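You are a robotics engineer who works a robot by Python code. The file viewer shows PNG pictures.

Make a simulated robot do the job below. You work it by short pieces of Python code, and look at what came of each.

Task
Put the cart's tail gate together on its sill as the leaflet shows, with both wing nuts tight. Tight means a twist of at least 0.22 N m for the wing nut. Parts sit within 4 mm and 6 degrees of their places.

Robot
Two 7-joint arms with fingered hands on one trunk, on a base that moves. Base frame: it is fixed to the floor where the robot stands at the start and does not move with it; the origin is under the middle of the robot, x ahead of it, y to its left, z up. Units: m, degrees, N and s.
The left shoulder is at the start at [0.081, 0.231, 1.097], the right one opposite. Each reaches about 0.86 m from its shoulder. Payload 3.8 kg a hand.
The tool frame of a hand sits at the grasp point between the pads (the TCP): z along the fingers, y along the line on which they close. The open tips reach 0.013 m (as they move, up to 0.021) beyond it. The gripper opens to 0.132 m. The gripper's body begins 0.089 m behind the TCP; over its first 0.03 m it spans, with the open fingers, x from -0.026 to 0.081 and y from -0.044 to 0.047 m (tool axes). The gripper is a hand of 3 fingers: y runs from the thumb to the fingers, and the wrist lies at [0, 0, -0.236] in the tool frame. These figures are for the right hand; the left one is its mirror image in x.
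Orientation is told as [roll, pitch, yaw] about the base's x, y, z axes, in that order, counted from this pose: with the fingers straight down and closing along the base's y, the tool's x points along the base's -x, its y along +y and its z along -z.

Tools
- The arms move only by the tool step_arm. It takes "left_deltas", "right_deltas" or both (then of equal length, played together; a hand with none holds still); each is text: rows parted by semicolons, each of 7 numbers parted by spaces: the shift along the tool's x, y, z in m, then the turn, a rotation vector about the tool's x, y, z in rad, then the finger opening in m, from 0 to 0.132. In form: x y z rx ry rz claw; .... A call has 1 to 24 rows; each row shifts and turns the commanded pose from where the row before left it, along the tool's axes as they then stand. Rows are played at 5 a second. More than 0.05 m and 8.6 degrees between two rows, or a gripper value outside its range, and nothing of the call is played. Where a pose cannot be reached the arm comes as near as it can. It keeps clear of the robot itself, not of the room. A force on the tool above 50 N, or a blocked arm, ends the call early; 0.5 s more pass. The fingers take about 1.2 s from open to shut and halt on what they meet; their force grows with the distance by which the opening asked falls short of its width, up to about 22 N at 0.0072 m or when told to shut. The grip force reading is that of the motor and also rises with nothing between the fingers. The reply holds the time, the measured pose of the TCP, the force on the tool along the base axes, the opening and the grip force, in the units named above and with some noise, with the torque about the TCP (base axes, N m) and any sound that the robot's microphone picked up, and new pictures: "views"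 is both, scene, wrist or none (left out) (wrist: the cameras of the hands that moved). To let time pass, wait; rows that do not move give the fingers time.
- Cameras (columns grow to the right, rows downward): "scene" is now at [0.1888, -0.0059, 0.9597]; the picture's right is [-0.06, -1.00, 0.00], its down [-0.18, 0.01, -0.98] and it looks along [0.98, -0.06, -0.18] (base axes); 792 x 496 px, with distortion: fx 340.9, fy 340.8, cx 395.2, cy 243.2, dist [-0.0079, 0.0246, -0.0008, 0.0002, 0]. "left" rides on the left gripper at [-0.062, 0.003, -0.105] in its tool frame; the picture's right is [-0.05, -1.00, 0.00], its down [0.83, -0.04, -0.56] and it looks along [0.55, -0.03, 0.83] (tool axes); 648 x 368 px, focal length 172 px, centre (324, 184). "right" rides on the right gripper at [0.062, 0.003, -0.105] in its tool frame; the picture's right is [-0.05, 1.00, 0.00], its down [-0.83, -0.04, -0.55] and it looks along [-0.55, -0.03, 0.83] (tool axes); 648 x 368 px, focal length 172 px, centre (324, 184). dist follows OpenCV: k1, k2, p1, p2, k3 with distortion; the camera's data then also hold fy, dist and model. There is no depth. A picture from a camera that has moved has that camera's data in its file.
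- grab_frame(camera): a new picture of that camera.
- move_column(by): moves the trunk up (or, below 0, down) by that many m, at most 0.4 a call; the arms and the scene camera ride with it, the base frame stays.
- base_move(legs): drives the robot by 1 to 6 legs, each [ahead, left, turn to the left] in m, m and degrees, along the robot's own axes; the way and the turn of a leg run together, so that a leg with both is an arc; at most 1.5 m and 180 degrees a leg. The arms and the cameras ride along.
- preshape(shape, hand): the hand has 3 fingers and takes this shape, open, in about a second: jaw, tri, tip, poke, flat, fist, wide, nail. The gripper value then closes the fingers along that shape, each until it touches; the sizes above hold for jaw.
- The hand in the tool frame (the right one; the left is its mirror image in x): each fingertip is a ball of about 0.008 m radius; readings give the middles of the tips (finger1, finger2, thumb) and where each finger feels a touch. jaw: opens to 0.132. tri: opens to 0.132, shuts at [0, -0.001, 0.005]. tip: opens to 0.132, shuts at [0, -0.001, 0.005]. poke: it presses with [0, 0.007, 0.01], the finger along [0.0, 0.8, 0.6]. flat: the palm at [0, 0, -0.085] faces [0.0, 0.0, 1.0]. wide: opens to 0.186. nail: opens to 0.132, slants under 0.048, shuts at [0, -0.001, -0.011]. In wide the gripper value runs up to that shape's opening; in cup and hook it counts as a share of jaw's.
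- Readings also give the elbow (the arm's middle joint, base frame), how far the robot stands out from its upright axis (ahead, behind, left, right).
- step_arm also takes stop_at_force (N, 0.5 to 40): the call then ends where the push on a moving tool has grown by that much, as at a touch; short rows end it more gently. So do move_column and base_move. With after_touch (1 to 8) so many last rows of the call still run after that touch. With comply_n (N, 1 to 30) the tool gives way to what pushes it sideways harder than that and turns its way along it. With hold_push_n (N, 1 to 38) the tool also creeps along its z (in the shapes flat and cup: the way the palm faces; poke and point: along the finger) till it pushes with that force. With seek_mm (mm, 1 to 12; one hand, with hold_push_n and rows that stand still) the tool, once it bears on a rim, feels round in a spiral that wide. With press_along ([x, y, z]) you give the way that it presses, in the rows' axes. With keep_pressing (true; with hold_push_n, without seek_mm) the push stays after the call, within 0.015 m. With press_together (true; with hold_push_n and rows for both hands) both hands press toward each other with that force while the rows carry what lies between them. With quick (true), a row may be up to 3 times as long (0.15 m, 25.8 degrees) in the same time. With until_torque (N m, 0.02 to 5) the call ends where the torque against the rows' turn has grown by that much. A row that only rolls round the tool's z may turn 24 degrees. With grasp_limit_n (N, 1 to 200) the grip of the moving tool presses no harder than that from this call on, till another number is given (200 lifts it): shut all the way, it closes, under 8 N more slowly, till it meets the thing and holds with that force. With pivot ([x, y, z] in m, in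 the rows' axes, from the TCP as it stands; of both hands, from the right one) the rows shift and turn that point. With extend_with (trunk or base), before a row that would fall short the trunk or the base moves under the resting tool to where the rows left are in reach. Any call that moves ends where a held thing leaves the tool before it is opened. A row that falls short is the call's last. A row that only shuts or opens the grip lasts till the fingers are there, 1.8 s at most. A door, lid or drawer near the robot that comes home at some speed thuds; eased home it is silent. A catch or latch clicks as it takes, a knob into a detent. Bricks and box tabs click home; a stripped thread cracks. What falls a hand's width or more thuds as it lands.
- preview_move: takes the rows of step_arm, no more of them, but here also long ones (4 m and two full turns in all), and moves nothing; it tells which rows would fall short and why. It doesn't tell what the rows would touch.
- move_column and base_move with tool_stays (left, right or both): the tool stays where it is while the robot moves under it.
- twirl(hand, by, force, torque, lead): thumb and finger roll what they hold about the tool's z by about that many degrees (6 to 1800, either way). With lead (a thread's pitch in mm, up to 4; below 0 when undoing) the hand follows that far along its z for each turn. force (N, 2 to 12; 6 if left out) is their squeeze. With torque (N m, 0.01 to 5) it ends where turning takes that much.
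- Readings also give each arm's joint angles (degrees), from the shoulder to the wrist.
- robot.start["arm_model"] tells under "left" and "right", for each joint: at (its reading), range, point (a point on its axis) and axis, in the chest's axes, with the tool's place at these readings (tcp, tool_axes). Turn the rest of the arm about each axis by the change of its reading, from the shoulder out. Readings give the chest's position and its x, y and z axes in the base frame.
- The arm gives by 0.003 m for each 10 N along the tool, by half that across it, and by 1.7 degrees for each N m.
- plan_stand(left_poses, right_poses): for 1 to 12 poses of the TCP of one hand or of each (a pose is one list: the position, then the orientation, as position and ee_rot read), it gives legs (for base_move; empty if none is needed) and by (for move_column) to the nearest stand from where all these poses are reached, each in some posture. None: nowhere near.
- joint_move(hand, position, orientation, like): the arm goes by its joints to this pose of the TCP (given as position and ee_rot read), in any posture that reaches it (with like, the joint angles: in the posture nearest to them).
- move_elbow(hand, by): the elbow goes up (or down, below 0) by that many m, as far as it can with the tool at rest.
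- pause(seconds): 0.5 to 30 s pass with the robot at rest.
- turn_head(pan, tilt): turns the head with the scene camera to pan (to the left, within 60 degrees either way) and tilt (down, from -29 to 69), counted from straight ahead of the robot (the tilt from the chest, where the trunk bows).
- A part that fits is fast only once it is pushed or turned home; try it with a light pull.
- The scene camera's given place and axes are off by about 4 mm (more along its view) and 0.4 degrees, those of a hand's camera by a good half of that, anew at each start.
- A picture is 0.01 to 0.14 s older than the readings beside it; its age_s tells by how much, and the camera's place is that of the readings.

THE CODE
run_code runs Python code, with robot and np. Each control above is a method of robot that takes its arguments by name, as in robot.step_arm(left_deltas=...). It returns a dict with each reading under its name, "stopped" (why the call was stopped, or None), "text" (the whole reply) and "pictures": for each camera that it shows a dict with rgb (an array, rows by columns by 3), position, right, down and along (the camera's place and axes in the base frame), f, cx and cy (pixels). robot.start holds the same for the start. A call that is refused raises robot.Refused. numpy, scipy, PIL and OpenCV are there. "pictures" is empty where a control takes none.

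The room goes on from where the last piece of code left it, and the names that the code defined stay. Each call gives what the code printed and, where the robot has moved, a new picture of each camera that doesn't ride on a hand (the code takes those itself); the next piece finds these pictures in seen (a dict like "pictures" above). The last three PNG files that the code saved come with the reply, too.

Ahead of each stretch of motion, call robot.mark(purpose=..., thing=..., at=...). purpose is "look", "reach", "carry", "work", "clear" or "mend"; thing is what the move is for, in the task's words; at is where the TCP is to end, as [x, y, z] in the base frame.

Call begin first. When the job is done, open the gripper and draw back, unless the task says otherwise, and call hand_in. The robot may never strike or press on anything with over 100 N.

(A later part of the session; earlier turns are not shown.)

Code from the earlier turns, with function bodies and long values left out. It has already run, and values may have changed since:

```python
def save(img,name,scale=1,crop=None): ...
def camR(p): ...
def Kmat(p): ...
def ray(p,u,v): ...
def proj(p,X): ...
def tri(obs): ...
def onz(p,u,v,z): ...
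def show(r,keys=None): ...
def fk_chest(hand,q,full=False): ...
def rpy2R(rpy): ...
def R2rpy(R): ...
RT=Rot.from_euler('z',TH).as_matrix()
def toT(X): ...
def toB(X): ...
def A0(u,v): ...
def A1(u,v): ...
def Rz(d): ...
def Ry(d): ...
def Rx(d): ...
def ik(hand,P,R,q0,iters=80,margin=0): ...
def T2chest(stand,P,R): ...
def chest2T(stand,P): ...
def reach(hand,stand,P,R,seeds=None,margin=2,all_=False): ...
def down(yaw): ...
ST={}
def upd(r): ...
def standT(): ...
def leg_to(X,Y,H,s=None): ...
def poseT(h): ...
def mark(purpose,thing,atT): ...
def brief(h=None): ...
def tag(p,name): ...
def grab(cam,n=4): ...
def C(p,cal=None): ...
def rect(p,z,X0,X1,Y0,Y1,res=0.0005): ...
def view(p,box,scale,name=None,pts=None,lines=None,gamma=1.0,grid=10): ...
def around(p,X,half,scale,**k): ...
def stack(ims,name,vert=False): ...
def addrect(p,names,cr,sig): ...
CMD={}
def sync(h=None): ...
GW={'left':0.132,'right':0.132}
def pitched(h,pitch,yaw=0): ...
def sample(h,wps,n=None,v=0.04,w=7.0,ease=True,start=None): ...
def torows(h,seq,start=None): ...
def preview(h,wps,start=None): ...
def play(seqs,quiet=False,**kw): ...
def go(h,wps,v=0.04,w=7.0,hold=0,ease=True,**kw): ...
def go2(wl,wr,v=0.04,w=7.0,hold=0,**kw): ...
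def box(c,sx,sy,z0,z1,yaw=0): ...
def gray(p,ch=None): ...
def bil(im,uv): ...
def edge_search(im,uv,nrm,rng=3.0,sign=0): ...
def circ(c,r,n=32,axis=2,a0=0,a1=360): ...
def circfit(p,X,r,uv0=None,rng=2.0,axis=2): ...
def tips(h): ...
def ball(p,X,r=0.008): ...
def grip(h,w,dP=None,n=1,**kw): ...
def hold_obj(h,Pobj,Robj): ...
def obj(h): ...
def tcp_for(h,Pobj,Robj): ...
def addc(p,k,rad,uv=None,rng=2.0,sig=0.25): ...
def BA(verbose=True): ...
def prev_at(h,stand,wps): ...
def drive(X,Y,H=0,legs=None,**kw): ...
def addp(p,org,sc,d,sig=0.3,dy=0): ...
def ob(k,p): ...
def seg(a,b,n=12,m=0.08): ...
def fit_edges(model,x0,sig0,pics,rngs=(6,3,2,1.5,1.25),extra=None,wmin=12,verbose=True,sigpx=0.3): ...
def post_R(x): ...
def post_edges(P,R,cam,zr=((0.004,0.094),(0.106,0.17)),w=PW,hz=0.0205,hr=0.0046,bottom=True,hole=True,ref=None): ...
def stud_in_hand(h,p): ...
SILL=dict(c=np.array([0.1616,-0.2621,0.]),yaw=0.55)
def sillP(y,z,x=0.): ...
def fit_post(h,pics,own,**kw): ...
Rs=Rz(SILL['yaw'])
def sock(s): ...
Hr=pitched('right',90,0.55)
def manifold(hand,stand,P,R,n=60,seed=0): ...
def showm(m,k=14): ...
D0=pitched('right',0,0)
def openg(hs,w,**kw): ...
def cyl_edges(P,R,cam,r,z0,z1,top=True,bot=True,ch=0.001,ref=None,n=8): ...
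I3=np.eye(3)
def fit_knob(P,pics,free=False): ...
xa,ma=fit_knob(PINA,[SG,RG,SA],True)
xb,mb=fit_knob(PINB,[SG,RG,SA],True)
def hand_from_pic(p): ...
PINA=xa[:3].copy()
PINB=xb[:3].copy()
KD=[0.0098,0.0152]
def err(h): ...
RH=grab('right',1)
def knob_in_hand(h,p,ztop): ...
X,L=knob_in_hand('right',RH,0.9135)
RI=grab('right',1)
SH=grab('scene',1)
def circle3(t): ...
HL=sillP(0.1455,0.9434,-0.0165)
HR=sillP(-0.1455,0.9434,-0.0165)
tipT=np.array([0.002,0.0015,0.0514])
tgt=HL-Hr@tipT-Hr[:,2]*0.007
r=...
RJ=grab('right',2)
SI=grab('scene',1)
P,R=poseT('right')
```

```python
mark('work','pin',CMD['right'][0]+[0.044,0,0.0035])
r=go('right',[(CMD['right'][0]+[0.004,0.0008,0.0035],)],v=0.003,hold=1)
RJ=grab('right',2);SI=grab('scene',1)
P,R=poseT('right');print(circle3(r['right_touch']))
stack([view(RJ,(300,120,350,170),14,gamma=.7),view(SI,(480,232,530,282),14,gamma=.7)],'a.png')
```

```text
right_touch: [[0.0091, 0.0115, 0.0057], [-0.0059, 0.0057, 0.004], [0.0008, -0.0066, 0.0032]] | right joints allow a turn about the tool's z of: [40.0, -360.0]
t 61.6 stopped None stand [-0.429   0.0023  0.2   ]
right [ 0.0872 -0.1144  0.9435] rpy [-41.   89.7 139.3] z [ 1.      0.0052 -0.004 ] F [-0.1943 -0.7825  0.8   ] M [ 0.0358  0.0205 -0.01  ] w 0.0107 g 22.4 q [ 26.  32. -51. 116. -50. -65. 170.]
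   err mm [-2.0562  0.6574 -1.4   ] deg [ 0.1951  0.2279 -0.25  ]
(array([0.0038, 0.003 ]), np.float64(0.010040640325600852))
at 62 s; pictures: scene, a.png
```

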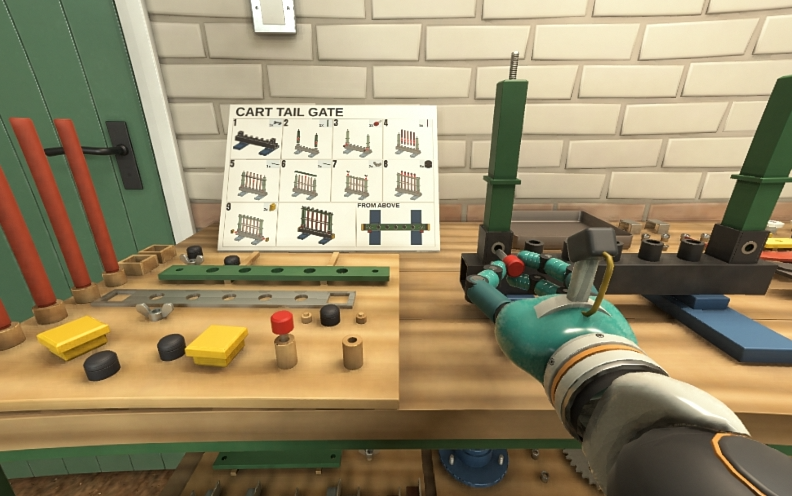

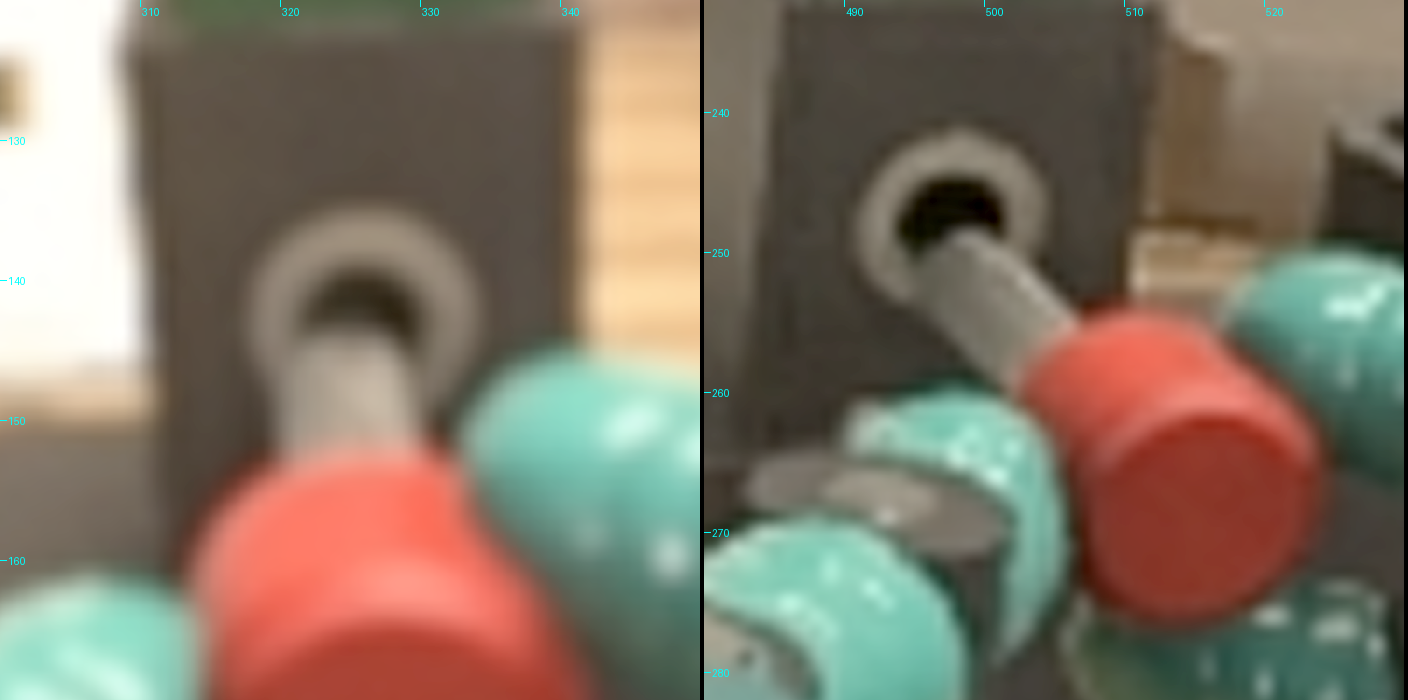

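```python
def anchor(p,X,uv):
    "copy of the picture whose camera is shifted so that X projects to uv"
    q=dict(p); o,d=ray(C(p),*uv); Xp=o+d*((X-o)@d); q['position']=np.array(p['position'])+RT@(X-Xp); return q
def fit_pin(H,pics,uv0,gap=0.004):
    qs=[]
    for p,u0 in zip(pics,uv0):
        u=np.array(u0,float)
        q=anchor(p,H,u)
        x,_=fit_edges(lambda x,p:[circ(H+[0,x[0],x[1]],x[2],24,0,-10,190)],[0,0,0.0074],[.002,.002,.0005],[q],rngs=(2,1.5,1.25),verbose=False,wmin=8)
        u=proj(C(q),H+[0,x[0],x[1]])[0]; print('hole',u,x[2]); qs.append(anchor(p,H,u))
    def pose(x): # local z from tip to knob
        return H+x[:3],Rz(SILL['yaw']+x[3])@Ry(x[4])@Ry(-90)
    x0=np.array([-gap,0,-0.001,0,0.]); ref=pose(x0)
    def mdl(x,p):
        P,R=pose(x);cam=C(p)['position'];c=ref[1].T@(cam-ref[0]);a=np.degrees(np.arctan2(c[1],c[0]))
        E=cyl_edges(P,R,cam,0.004,0.003,0.022,top=False,bot=False,ch=0.0005,ref=ref)
        E+=[circ([0,0,0.0003],0.0026,8,2,a-50,a+50)@R.T+P,circ([0,0,0.0382],0.0098,10,2,a-45,a+45)@R.T+P,circ([0,0,0.0515],0.0098,12,2,a+110,a+250)@R.T+P]
        return E
    x,sd=fit_edges(mdl,x0,[.003,.003,.003,3,3],qs,rngs=(4,3,2,1.5,1.25),wmin=8)
    print('tip - hole mm',x[:3]*1000,'yaw,pitch(down+)',x[3:],'sd',sd[:3]*1000,sd[3:]);return x,qs,mdl
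x,qs,mdl=fit_pin(HL,[RJ,SI],[(325.8,142.9),(497.7,247.6)])
stack([view(qs[0],(300,130,350,190),12,gamma=.7,lines=mdl(x,qs[0])),view(qs[1],(480,232,530,282),14,gamma=.7,lines=mdl(x,qs[1]))],'a.png')
```

```text
hole [325.965 143.067] 0.0077902588704554365
hole [497.6943 247.8439] 0.0076406035081268845
   right 40 of 46 med 0.21
   scene 42 of 46 med 0.23
tip - hole mm [-6.5265  2.0628 -0.9657] yaw,pitch(down+) [2.268  1.7996] sd [0.3307 0.1089 0.1377] [0.2214 0.2286]
at 62 s; pictures: a.png
```

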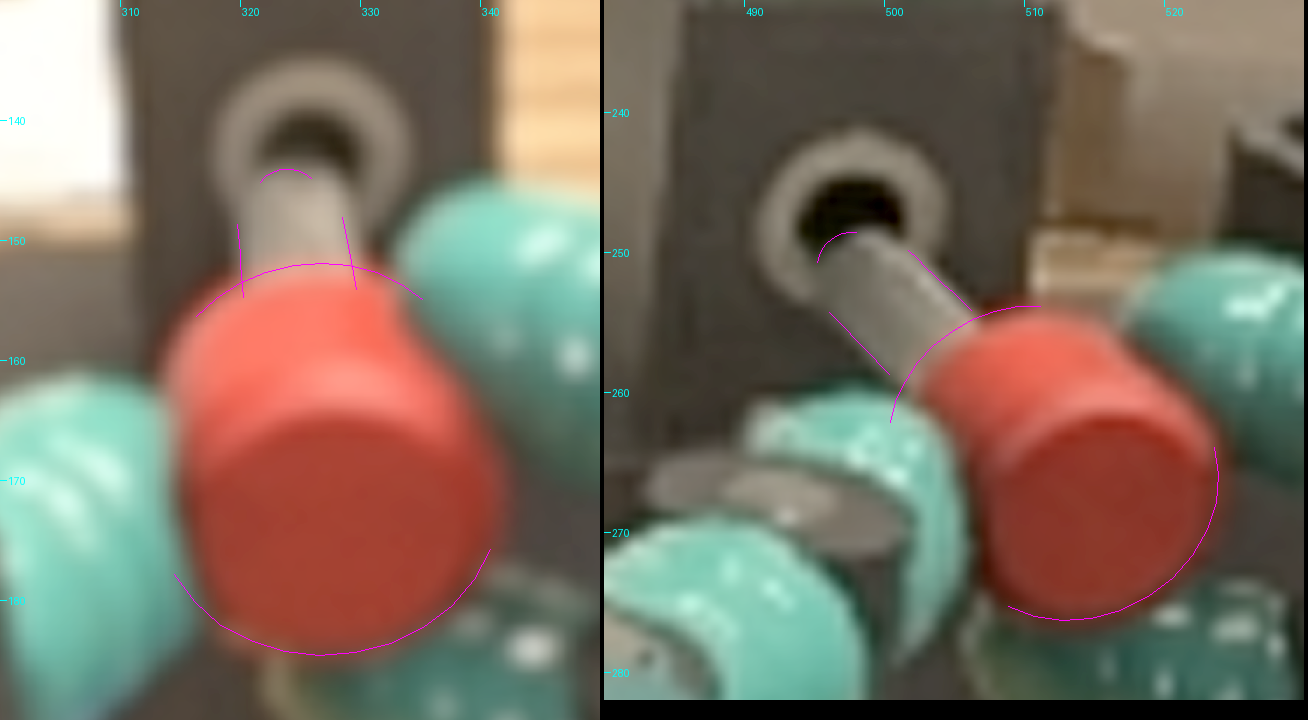

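```python
def turn_about(h,piv,Rw,shift=(0,0,0)):
    P,R=CMD[h]; return np.array(piv)+Rw@(P-piv)+np.array(shift),Rw@R
P1,R1_=turn_about('right',HL+x[:3],Rz(-2.0)@Ry(-1.5),(0.002,-0.0017,0.001))
ax=Rs[:,0]
seq=[(P1,R1_,0.)]+[(P1+ax*d,R1_,0.) for d in np.arange(0.003,0.0461,0.003)]
p0=poseT('right')[0]
r=play({'right':seq},stop_at_force=7)
print('travel',poseT('right')[0]-p0)
RJ=grab('right',2);SI=grab('scene',1)
stack([view(RJ,(290,120,360,200),9,gamma=.7),view(SI,(470,222,540,292),10,gamma=.7)],'a.png')
```

```text
right_touch: [[0.0095, 0.0114, 0.0043], [-0.0067, 0.0065, 0.0039], [0.0011, -0.0071, 0.0032]] | right joints allow a turn about the tool's z of: [30.0, -360.0] | stopped in row 13 (right hand): the force on the tool changed by as much as was asked; the commanded pose now lies on the row's line, as far along as the tool got
t 64.7 stopped stopped in row 13 (right hand): the force on the tool changed by as much as was asked; the commanded pose now lies on the row's line, as far along as the tool got stand [-0.4289  0.0022  0.2   ]
right [ 0.1192 -0.1147  0.9423] rpy [-172.9   88.8    5.3] z [ 0.9993 -0.0314  0.0208] F [-0.8261 -0.7534  0.    ] M [-0.0069 -0.0123  0.04  ] w 0.0116 g 21.7 q [ 18.  16. -35. 108. -56. -48. 159.]
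   err mm [0. 0. 0.] deg [0. 0. 0.]
travel [ 0.032  -0.0003 -0.0012]
at 65 s; pictures: scene, a.png
```

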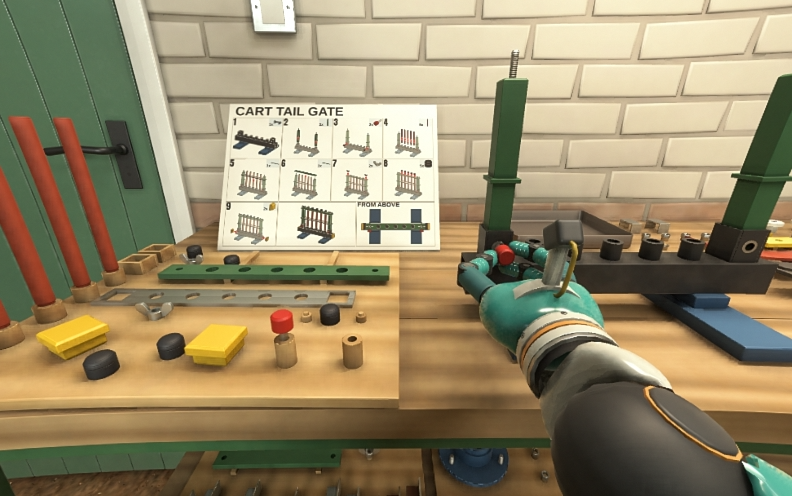

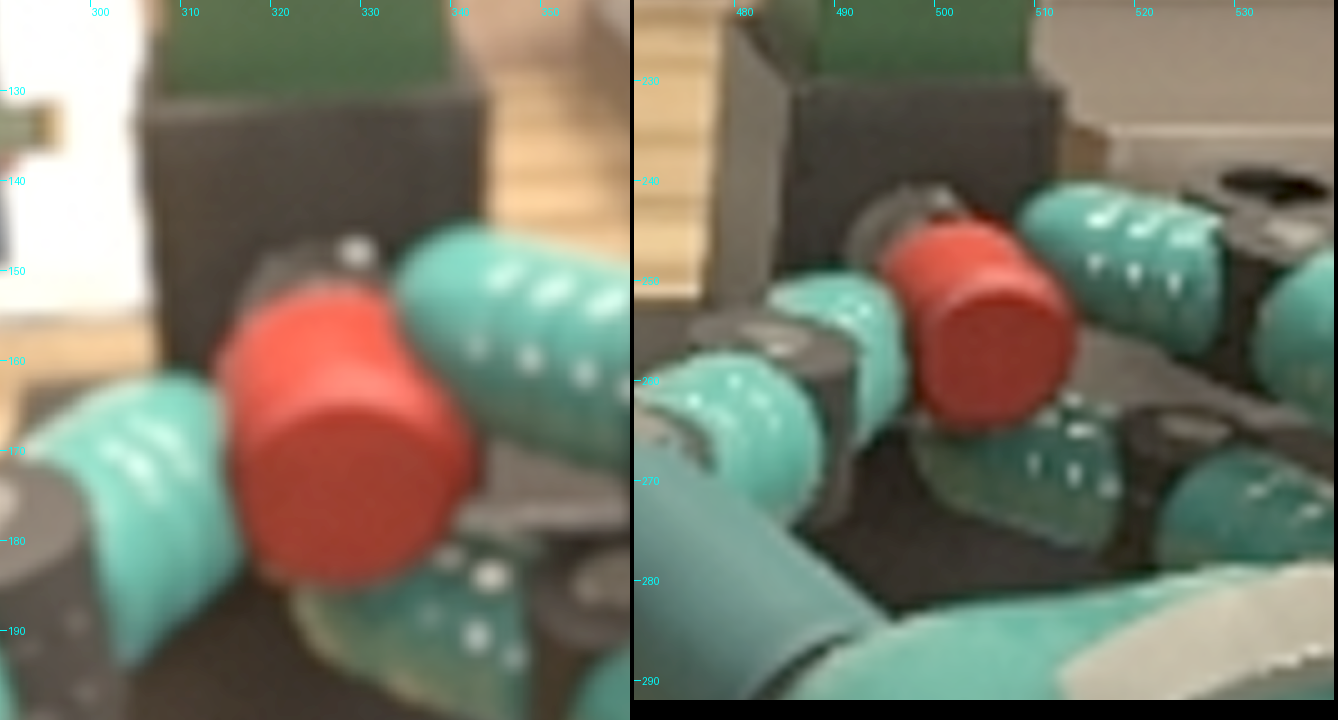

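```python
def still(h,n=1): return {h:[(CMD[h][0],CMD[h][1],GW[h])]*n}
p0=poseT('right')[0]
r=play(still('right',3),hold_push_n=12,seek_mm=2)
print('travel',poseT('right')[0]-p0)
RJ=grab('right',2);SI=grab('scene',1)
stack([view(RJ,(290,120,360,200),9,gamma=.7),view(SI,(470,222,540,292),10,gamma=.7)],'a.png')
```

```text
left_mean force: [-0.02, 0.06, 0.0] | right_mean force: [-6.48, 2.21, -2.08] | right_touch: [[0.0092, 0.0109, 0.0034], [-0.008, 0.0066, 0.0034], [0.001, -0.0075, 0.0028]] | right joints allow a turn about the tool's z of: [30.0, -360.0] | the right tool went since the first touch: [0.0116, -0.003, -0.0012] | stopped in row 3 (right hand): it sank and bears again, or is held from two sides; the commanded pose is now the measured one
t 72.1 stopped stopped in row 3 (right hand): it sank and bears again, or is held from two sides; the commanded pose is now the measured one stand [-0.4289  0.0022  0.2   ]
right [ 0.131  -0.1134  0.9433] rpy [-142.5   89.5   34.9] z [ 0.9989 -0.0454  0.0069] F [-3.5147  0.6683 -2.3   ] M [0.0345 0.0617 0.04  ] w 0.0122 g 22.2 q [ 19.  15. -33. 106. -54. -48. 157.]
   err mm [0. 0. 0.] deg [0. 0. 0.]
travel [0.0118 0.0013 0.001 ]
at 72 s; pictures: scene, a.png
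```

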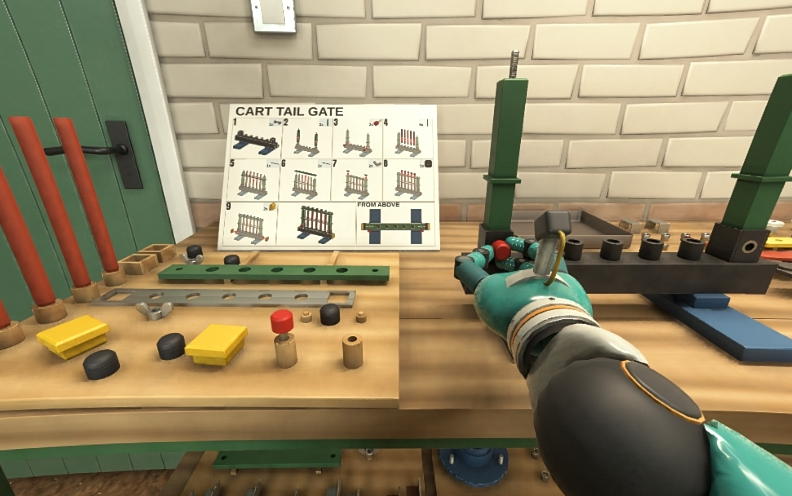

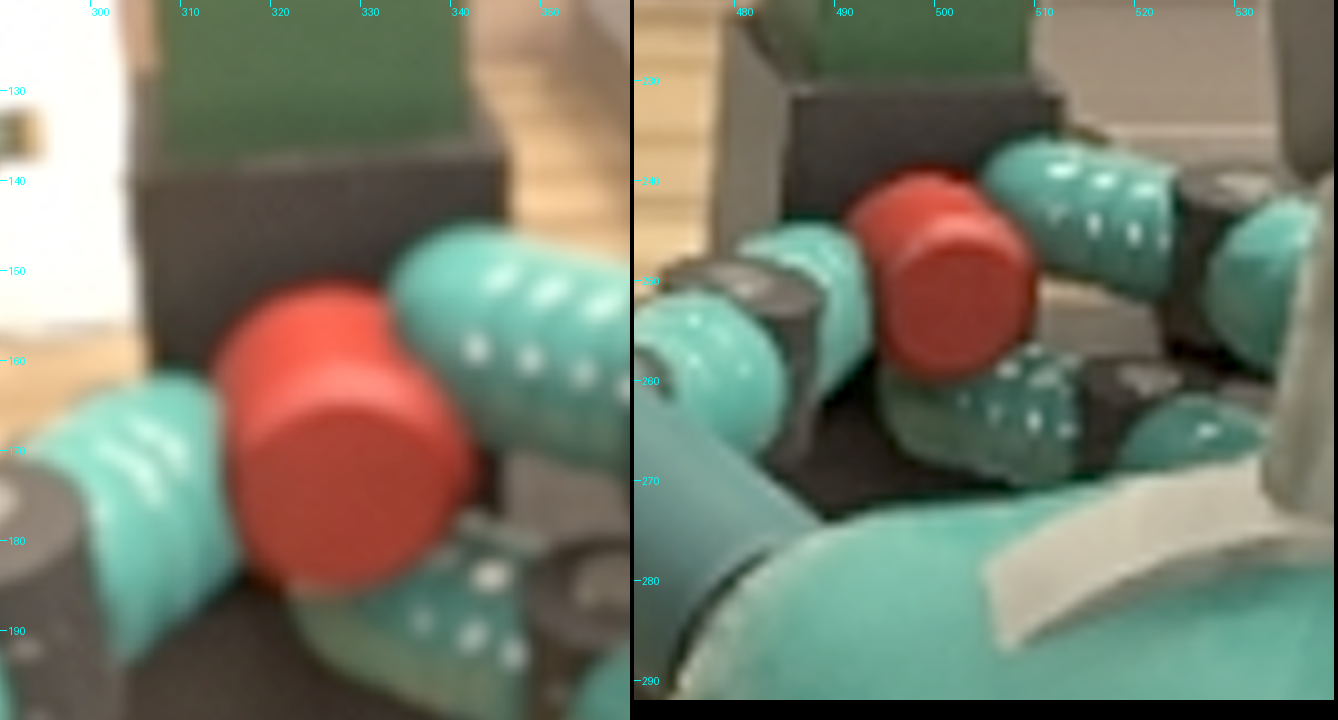

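```python
mark('clear','pin',CMD['right'][0]+[-0.04,0,0.01])
P,R=CMD['right']
r=play({'right':[(P+[-0.001,0,0],R,0.034)]},quiet=True)
wps=[(P+[-0.035,0,0.004],R,0.036),((0.04,-0.09,1.05),pitched('right',40),0.038),(PINB+[-0.005,-0.02,0.09],pitched('right',3),0.04),(PINB+[0,0.003,0.03],D0,0.038)]
seq=sample('right',wps,v=0.035,w=7.5);print(len(seq))
t=robot.preview_move(right_deltas=torows('right',seq[1::2]))['text'];print(t)
if t.startswith('every'):
    mark('reach','pin',PINB)
    r=play({'right':seq+[seq[-1]]})
    RG=grab('right',1);SG=grab('scene',1)
    X,L=knob_in_hand('right',RG,0.9135);P,R=poseT('right');print(X,R.T@(X-P))
    stack([view(RG,(260,120,390,220),6,lines=L),view(SG,(470,222,540,292),8,gamma=.7)],'a.png')
```

```text
right_touch: [[0.0073, 0.013, 0.0042], [-0.0059, 0.0068, 0.0036], [0.0017, -0.0073, 0.0027]] | right joints allow a turn about the tool's z of: [30.0, -360.0]
17
every row is in reach
right fingertips at the last pose, as now bent (base frame): [[0.58, -0.002, 0.96], [0.559, 0.013, 0.96], [0.577, 0.034, 0.961]]
right joints allow a turn about the tool's z of: [20.0, -330.0]
t 78.4 stopped None stand [-0.429   0.0023  0.2   ]
right [0.0443 0.1135 0.95  ] rpy [  0.1   0.6 180. ] z [ 0.0105 -0.0017 -0.9999] F [ 0.8224 -0.7026  0.3   ] M [-0.0096 -0.0027 -0.01  ] w 0.0401 g 0.0 q [  88.    6.  -55.   60.   69. -101.  157.]
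   err mm [-0.6031  1.1035  6.4695] deg [-0.1    -0.6    -0.0005]
   right 38 of 40 med 0.44
[0.0435 0.1085 0.9135] [-0.0011  0.005   0.0365]
at 78 s; pictures: scene, a.png
```

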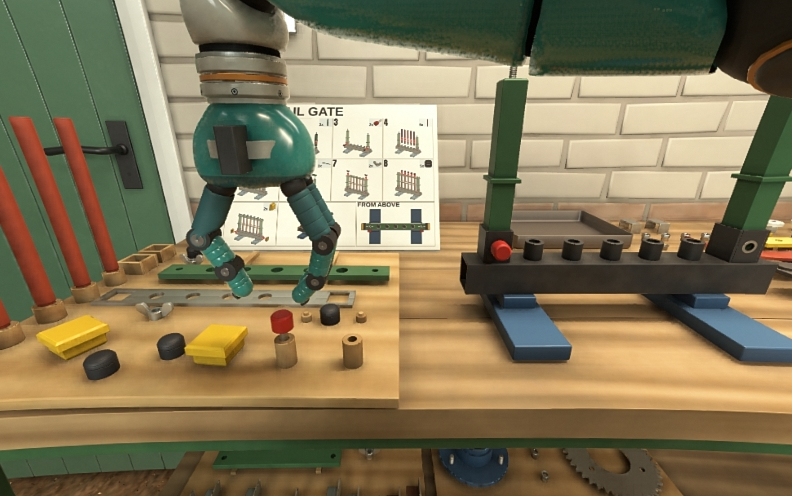

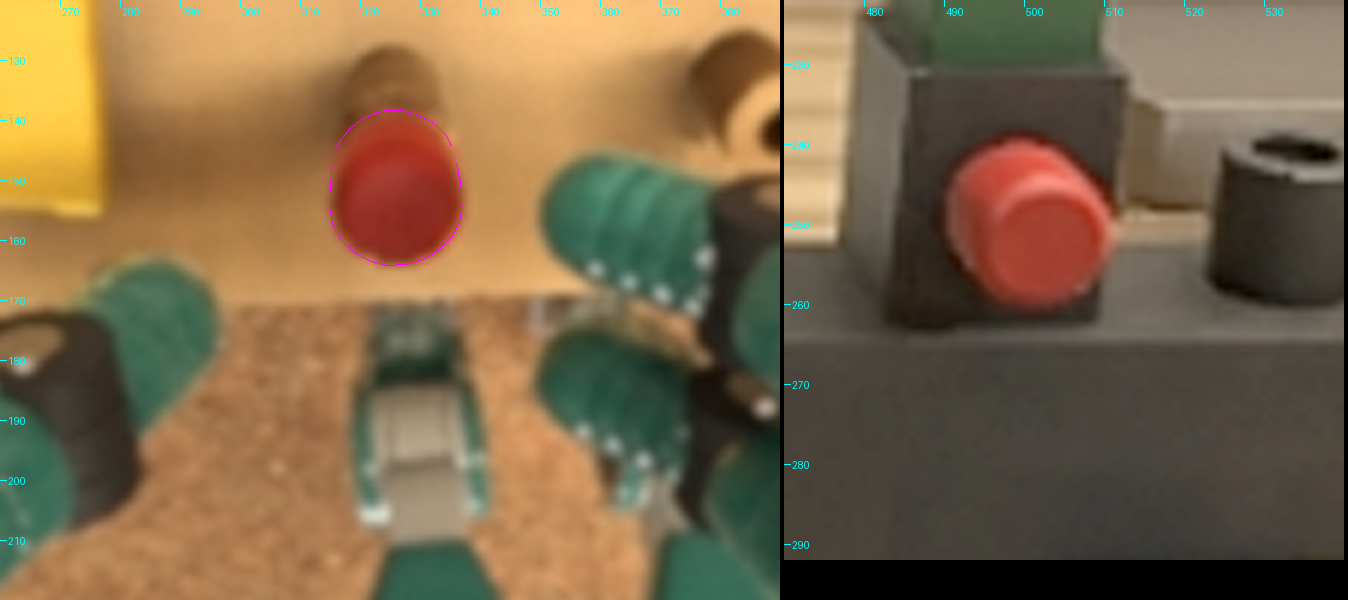

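```python
sync('right')
tgt=np.array([0.0452,0.1118,0.912])
r=go('right',[((tgt[0],tgt[1],0.935),D0,0.038),(tgt,D0,0.036)],v=0.015,hold=1)
RH=grab('right',1)
X,L=knob_in_hand('right',RH,0.9135);P,R=poseT('right');d=R.T@(X-P);print(X,d)
corr=R@np.array([d[0]+0.002,d[1]-0.0028,0]);corr[2]=0.912-P[2];print(corr)
if np.linalg.norm(corr)<0.005:
    P=CMD['right'][0]+corr
    r=play({'right':[(P,D0,GW['right']),(P,D0,0.0)]})
    print(ST['right_fingertips'],circle3(r['right_touch']))
    mark('carry','pin',[0.085,-0.408,0.9434])
    r=go('right',[(P+[0,0,0.045],)],v=0.012)
    print(circle3(r['right_touch']))
    tipT=np.array([*circle3(r['right_touch'])[0],0.0505])
    tgt=HR-Hr@tipT-Hr[:,2]*0.007+[0,0,0.002];print(tgt)
    wps=[((0.02,-0.12,0.99),pitched('right',40)),((0.04,-0.34,0.96),pitched('right',78)),(tgt+[-0.015,0.003,0.002],pitched('right',88,0.55)),(tgt,Hr)]
    seq=sample('right',wps,v=0.035,w=7.5);print(len(seq))
    print(robot.preview_move(right_deltas=torows('right',seq))['text'])
```

```text
right joints allow a turn about the tool's z of: [20.0, -330.0]
t 79.5 stopped None stand [-0.429   0.0023  0.2   ]
right [0.045  0.11   0.9114] rpy [  0.2   0.  180. ] z [-0.     -0.0035 -1.    ] F [0.1652 0.1507 0.5   ] M [ 0.0123 -0.0069 -0.03  ] w 0.0363 g 0.0 q [ 85.   5. -58.  59.  68. -97. 156.]
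   err mm [-0.1549 -1.7783 -0.6   ] deg [-0.2  0.  -0. ]
   right 38 of 40 med 0.24
[0.0444 0.1093 0.9135] [-0.0007  0.0007 -0.0021]
[0.0013 0.0021 0.0006]
right_touch: [[0.0069, 0.0057, 0.0054], [-0.0081, 0.0095, 0.0055], [-0.0014, -0.008, 0.0036]] | right joints allow a turn about the tool's z of: [20.0, -330.0]
t 81.2 stopped None stand [-0.429   0.0023  0.2   ]
right [0.0473 0.1112 0.9117] rpy [  0.2   0.  180. ] z [-0.     -0.0035 -1.    ] F [ 0.1779 -0.2614  0.9   ] M [-0.0439  0.0084  0.03  ] w 0.0103 g 15.4 q [ 86.   5. -58.  58.  68. -97. 156.]
   err mm [ 0.8045 -2.683  -0.9   ] deg [-0.2  0.  -0. ]
[[0.0119, 0.0101, 0.0052], [-0.0115, 0.0136, 0.0055], [0.0001, -0.0143, 0.0043]] (array([-0.0021,  0.0018]), np.float64(0.009797116459253467))
right_touch: [[0.0071, 0.0062, 0.0051], [-0.0077, 0.0093, 0.0046], [-0.0004, -0.0071, 0.0042]] | right joints allow a turn about the tool's z of: [20.0, -330.0]
t 82.4 stopped None stand [-0.429   0.0023  0.2   ]
right [0.0467 0.1122 0.958 ] rpy [  0.2  -0.1 180. ] z [-0.0017 -0.0035 -1.    ] F [-0.1924 -0.0545 -0.2   ] M [-0.0027  0.0096 -0.01  ] w 0.0098 g 15.2 q [  89.    6.  -55.   59.   70. -101.  156.]
   err mm [ 0.2163 -1.7063  0.4   ] deg [-0.2     0.1     0.0002]
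(array([-0.0015,  0.0023]), np.float64(0.009415863540390553))
[ 0.089  -0.406   0.9469]
16
every row is in reach
right fingertips at the last pose, as now bent (base frame): [[0.48, -0.503, 0.956], [0.479, -0.505, 0.932], [0.485, -0.479, 0.945]]
at 82 s; pictures: scene
```

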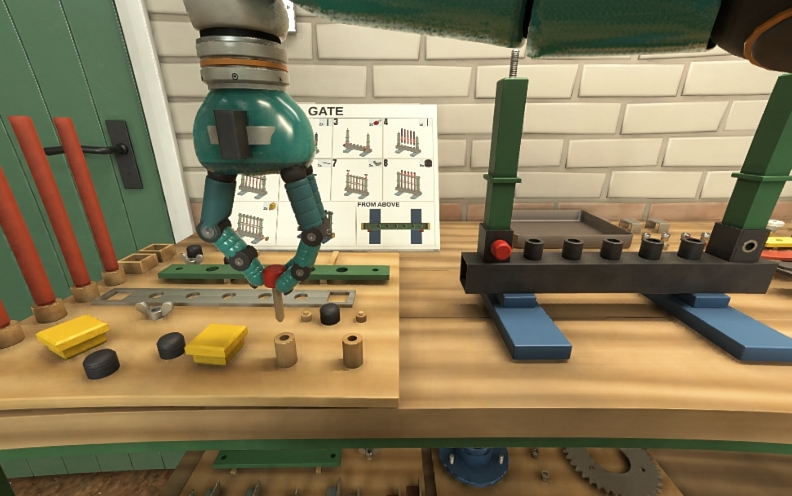

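```python
r=play({'right':seq+[seq[-1]]})
RJ=grab('right',2);SI=grab('scene',1)
P,R=poseT('right');print(circle3(r['right_touch']))
stack([view(RJ,(295,110,355,190),10,pts=[HR,P+R@tipT],gamma=.7),around(SI,HR,(50,40),8,pts=[HR,P+R@tipT],gamma=.7)],'a.png')
```

```text
right_touch: [[0.0064, 0.006, 0.0051], [-0.0097, 0.0094, 0.0042], [-0.0019, -0.0073, 0.0038]] | right joints allow a turn about the tool's z of: [140.0, -360.0]
t 86.1 stopped None stand [-0.429   0.0023  0.2   ]
right [ 0.0901 -0.4079  0.9452] rpy [   4.5   89.9 -174.7] z [ 0.9999  0.014  -0.0017] F [ 0.1924  0.0545 -0.5   ] M [-0.0178  0.0261  0.04  ] w 0.0091 g 21.7 q [ -3.  40.   2. 110. -16. -12. 146.]
   err mm [ 1.0843 -1.8419 -1.6505] deg [-0.009   0.0996  0.25  ]
(array([-0.0028,  0.0025]), np.float64(0.009809965324259968))
at 86 s; pictures: scene, a.png
```

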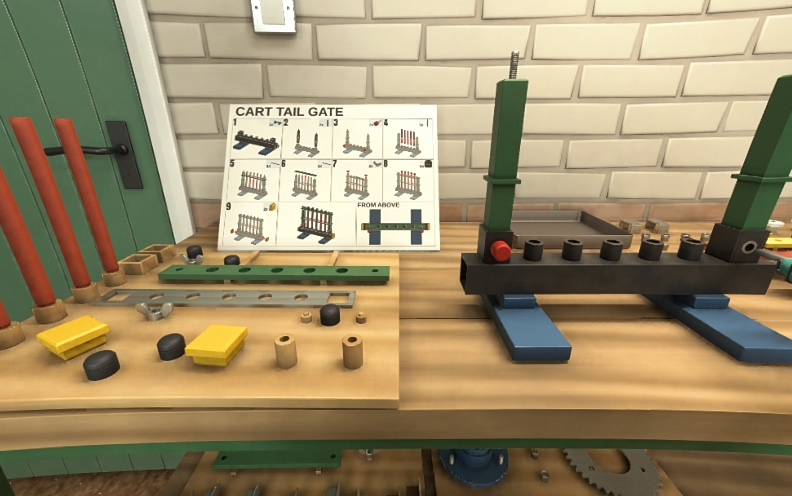

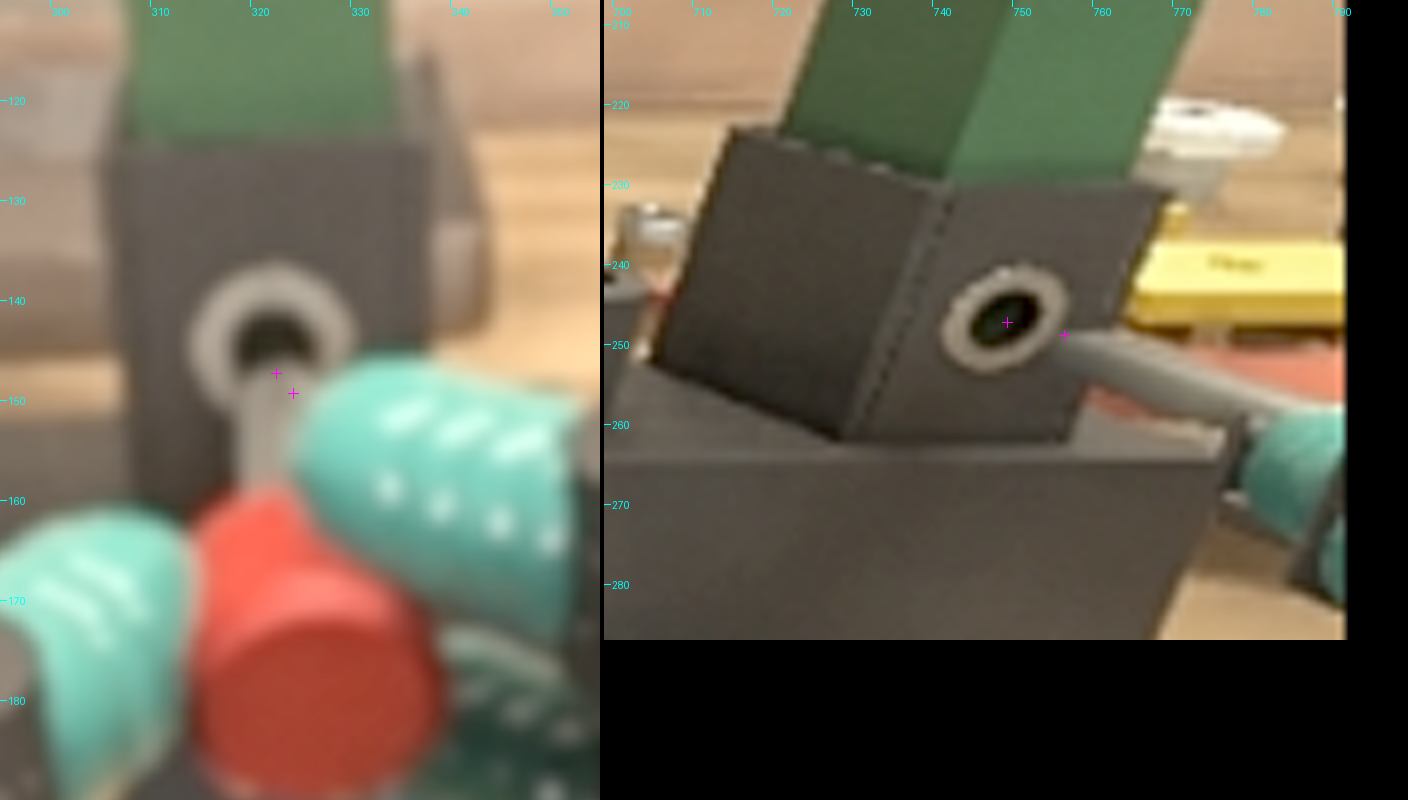

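```python
x,qs,mdl=fit_pin(HR,[RJ,SI],[(322.3,144.5),(749,246.7)],0.007)
stack([view(qs[0],(300,130,350,195),11,gamma=.7,lines=mdl(x,qs[0])),view(qs[1],(735,232,792,282),14,gamma=.7,lines=mdl(x,qs[1]))],'a.png')
```

```text
hole [322.2476 144.6407] 0.007778830955410086
hole [748.965  246.5849] 0.007561499659166696
   right 39 of 46 med 0.56
   scene 25 of 46 med 0.38
tip - hole mm [-5.4831  0.0417 -1.245 ] yaw,pitch(down+) [ 3.6957 -2.8985] sd [0.1427 0.1365 0.1926] [0.2658 0.3096]
at 86 s; pictures: a.png
```

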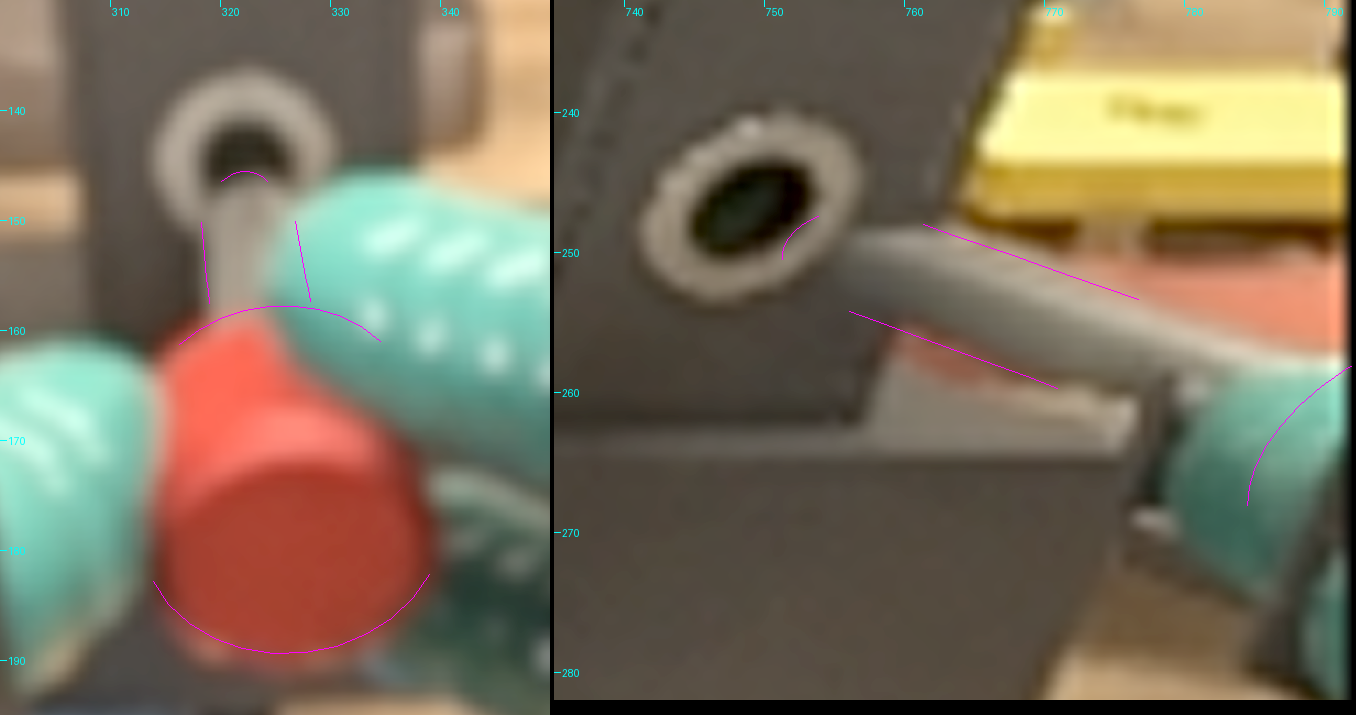

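```python
mark('work','pin',CMD['right'][0]+[0.046,0,0.0015])
P1,R1_=turn_about('right',HR+[-0.0085,0,-0.0015],Rz(-2.8)@Ry(2.0),(0.003,0.0002,0.0015))
seq=[(P1,R1_,0.)]+[(P1+ax*d,R1_,0.) for d in np.arange(0.003,0.0481,0.003)]
p0=poseT('right')[0]
r=play({'right':seq},stop_at_force=8)
print('travel',poseT('right')[0]-p0)
RJ=grab('right',2);SI=grab('scene',1)
stack([view(RJ,(290,120,360,200),9,gamma=.7),view(SI,(722,222,792,292),10,gamma=.7)],'a.png')
```

```text
right_touch: [[0.0067, 0.0052, 0.0049], [-0.0095, 0.0088, 0.0052], [-0.0012, -0.0081, 0.0037]] | right joints allow a turn about the tool's z of: [140.0, -360.0] | stopped in row 13 (right hand): the force on the tool changed by as much as was asked; the commanded pose now lies on the row's line, as far along as the tool got
t 89.2 stopped stopped in row 13 (right hand): the force on the tool changed by as much as was asked; the commanded pose now lies on the row's line, as far along as the tool got stand [-0.4289  0.0022  0.2   ]
right [ 0.1241 -0.4063  0.948 ] rpy [  1.6  88.1 179.4] z [ 0.9987 -0.0384 -0.0331] F [1.4433 0.4084 0.7   ] M [ 0.0054 -0.0192  0.02  ] w 0.0092 g 22.3 q [  4.  40.  -1. 107. -14. -19. 144.]
   err mm [0. 0. 0.] deg [0. 0. 0.]
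travel [0.034  0.0016 0.0028]
at 89 s; pictures: scene, a.png
```

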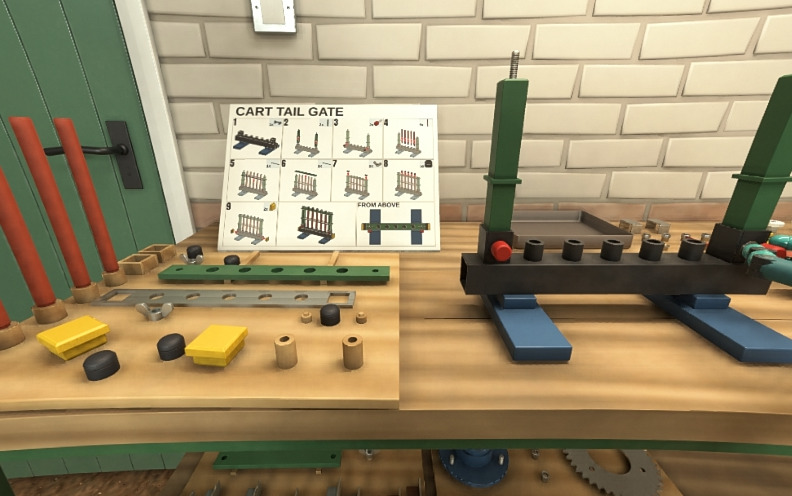

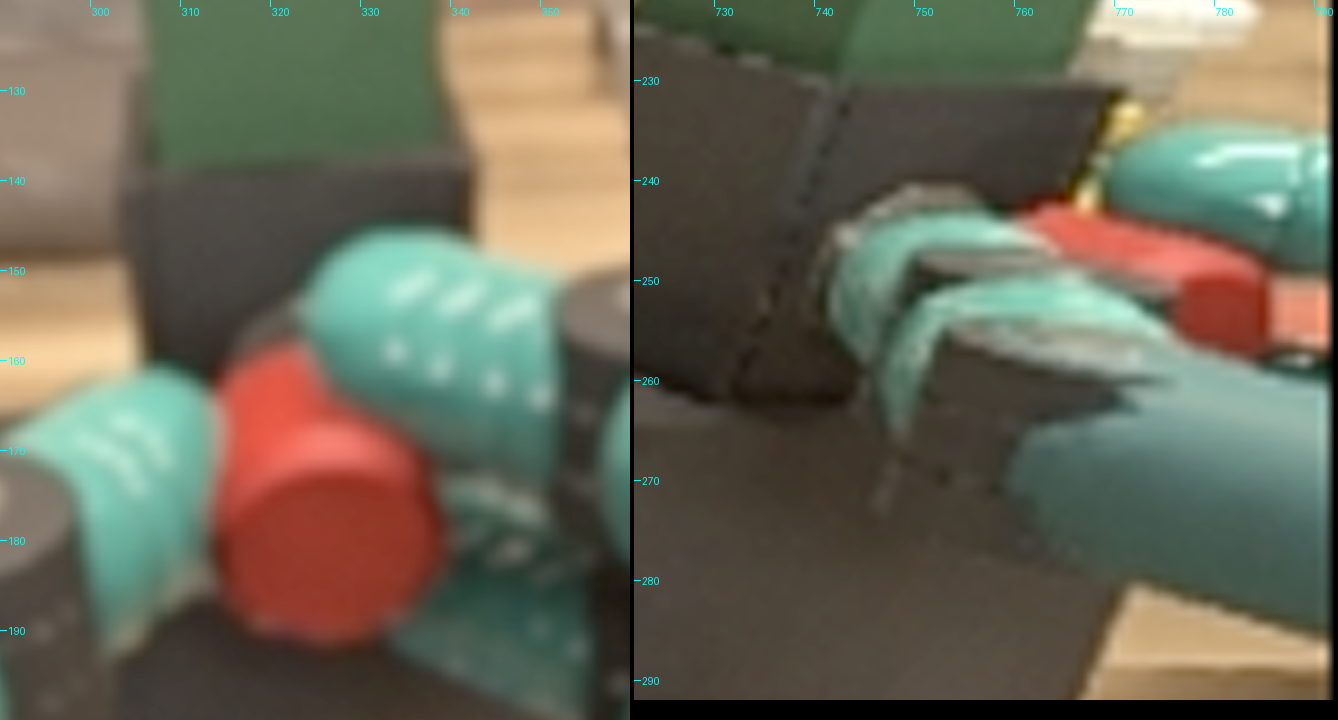

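```python
p0=poseT('right')[0]
r=play(still('right',10),hold_push_n=12,press_along=[float(v) for v in CMD['right'][1].T@ax])
print('travel',poseT('right')[0]-p0)
RJ=grab('right',2);SI=grab('scene',1)
stack([view(RJ,(290,120,360,200),9,gamma=.7),view(SI,(722,222,792,292),10,gamma=.7)],'a.png')
```

```text
left_mean force: [-0.22, -0.04, -0.14] | right_mean force: [-8.25, 3.36, -4.57] | right_touch: [[0.0071, 0.0052, 0.0046], [-0.0088, 0.009, 0.0053], [-0.0012, -0.0076, 0.0037]] | right joints allow a turn about the tool's z of: [140.0, -360.0]
t 91.4 stopped None stand [-0.429   0.0023  0.2   ]
right [ 0.1289 -0.4054  0.9496] rpy [ -0.5  88.1 177.5] z [ 0.9988 -0.0349 -0.0332] F [-9.6003  0.5051 -4.3   ] M [0.0222 0.0686 0.02  ] w 0.0096 g 22.0 q [  4.  40.  -2. 106. -14. -19. 143.]
   err mm [0. 0. 0.] deg [0. 0. 0.]
travel [0.0048 0.0008 0.0016]
at 91 s; pictures: scene, a.png
```

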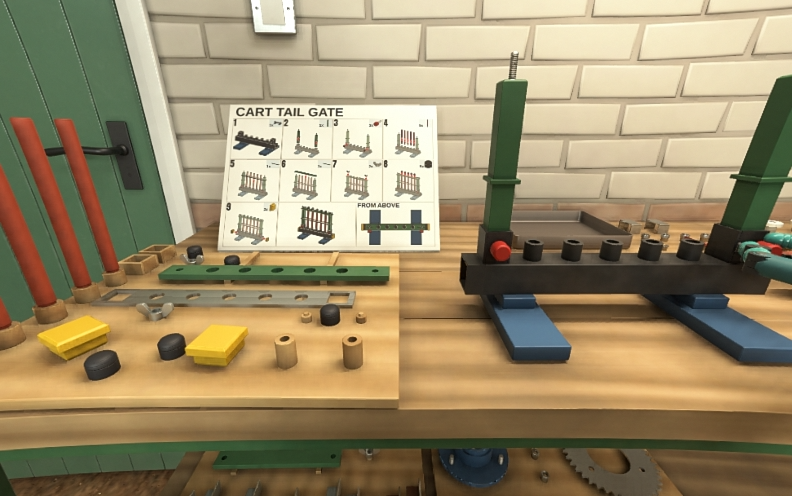

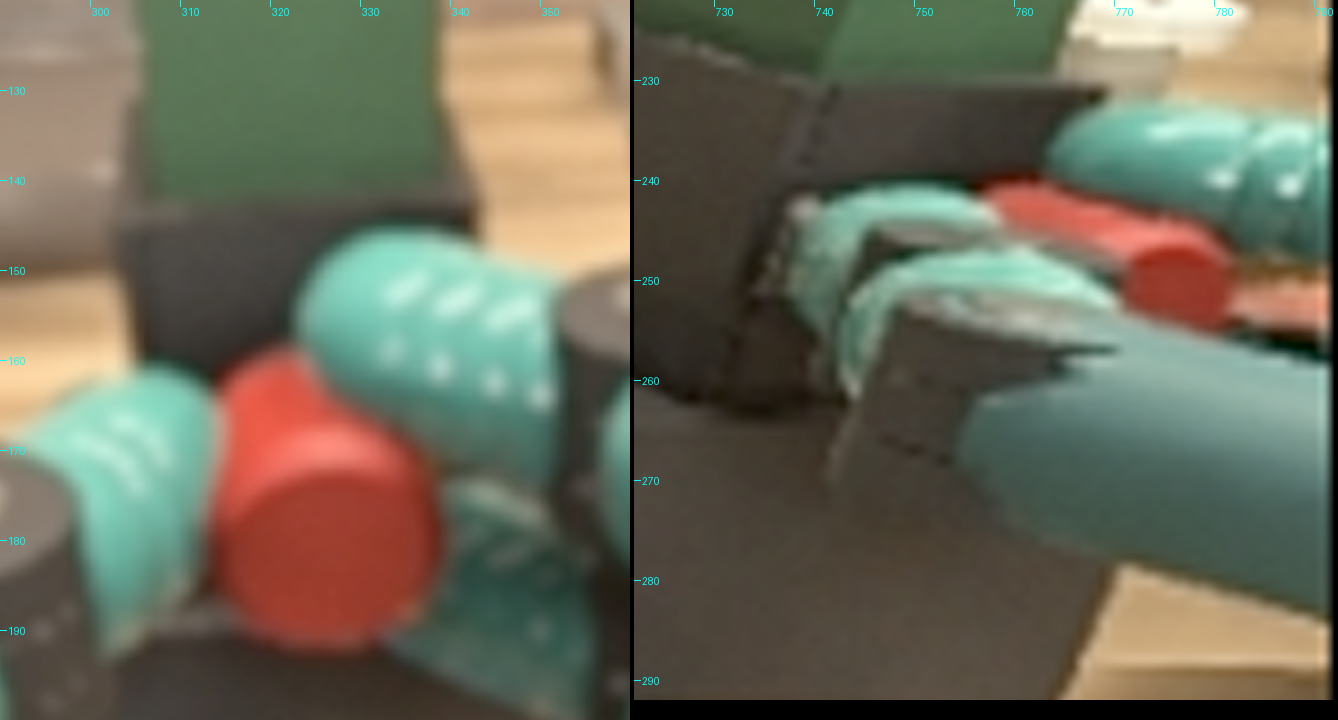

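```python
P,R=CMD['right']
r=play({'right':[(P+[0,0,-0.0012],R,0.)]*14},hold_push_n=14,press_along=[float(v) for v in R.T@ax])
print('travel',poseT('right')[0]-p0)
RJ=grab('right',2);SI=grab('scene',1)
stack([view(RJ,(290,120,360,200),9,gamma=.7),view(SI,(722,222,792,292),10,gamma=.7)],'a.png')
```

```text
left_mean force: [-0.18, -0.02, 0.13] | right_mean force: [-10.81, 4.2, -3.03] | right_touch: [[0.0102, 0.0058, 0.0066], [-0.0092, 0.0091, 0.0061], [-0.0012, -0.0088, 0.0044]] | right joints allow a turn about the tool's z of: [140.0, -360.0]
t 94.4 stopped None stand [-0.429   0.0023  0.2   ]
right [ 0.1339 -0.4059  0.9492] rpy [ -0.3  88.4 177.5] z [ 0.9989 -0.0384 -0.0279] F [-13.8158   1.079   -2.8   ] M [0.0508 0.004  0.02  ] w 0.0097 g 22.4 q [  6.  39.  -2. 105. -14. -18. 143.]
   err mm [0. 0. 0.] deg [0. 0. 0.]
travel [0.0098 0.0004 0.0012]
at 94 s; pictures: scene, a.png
```

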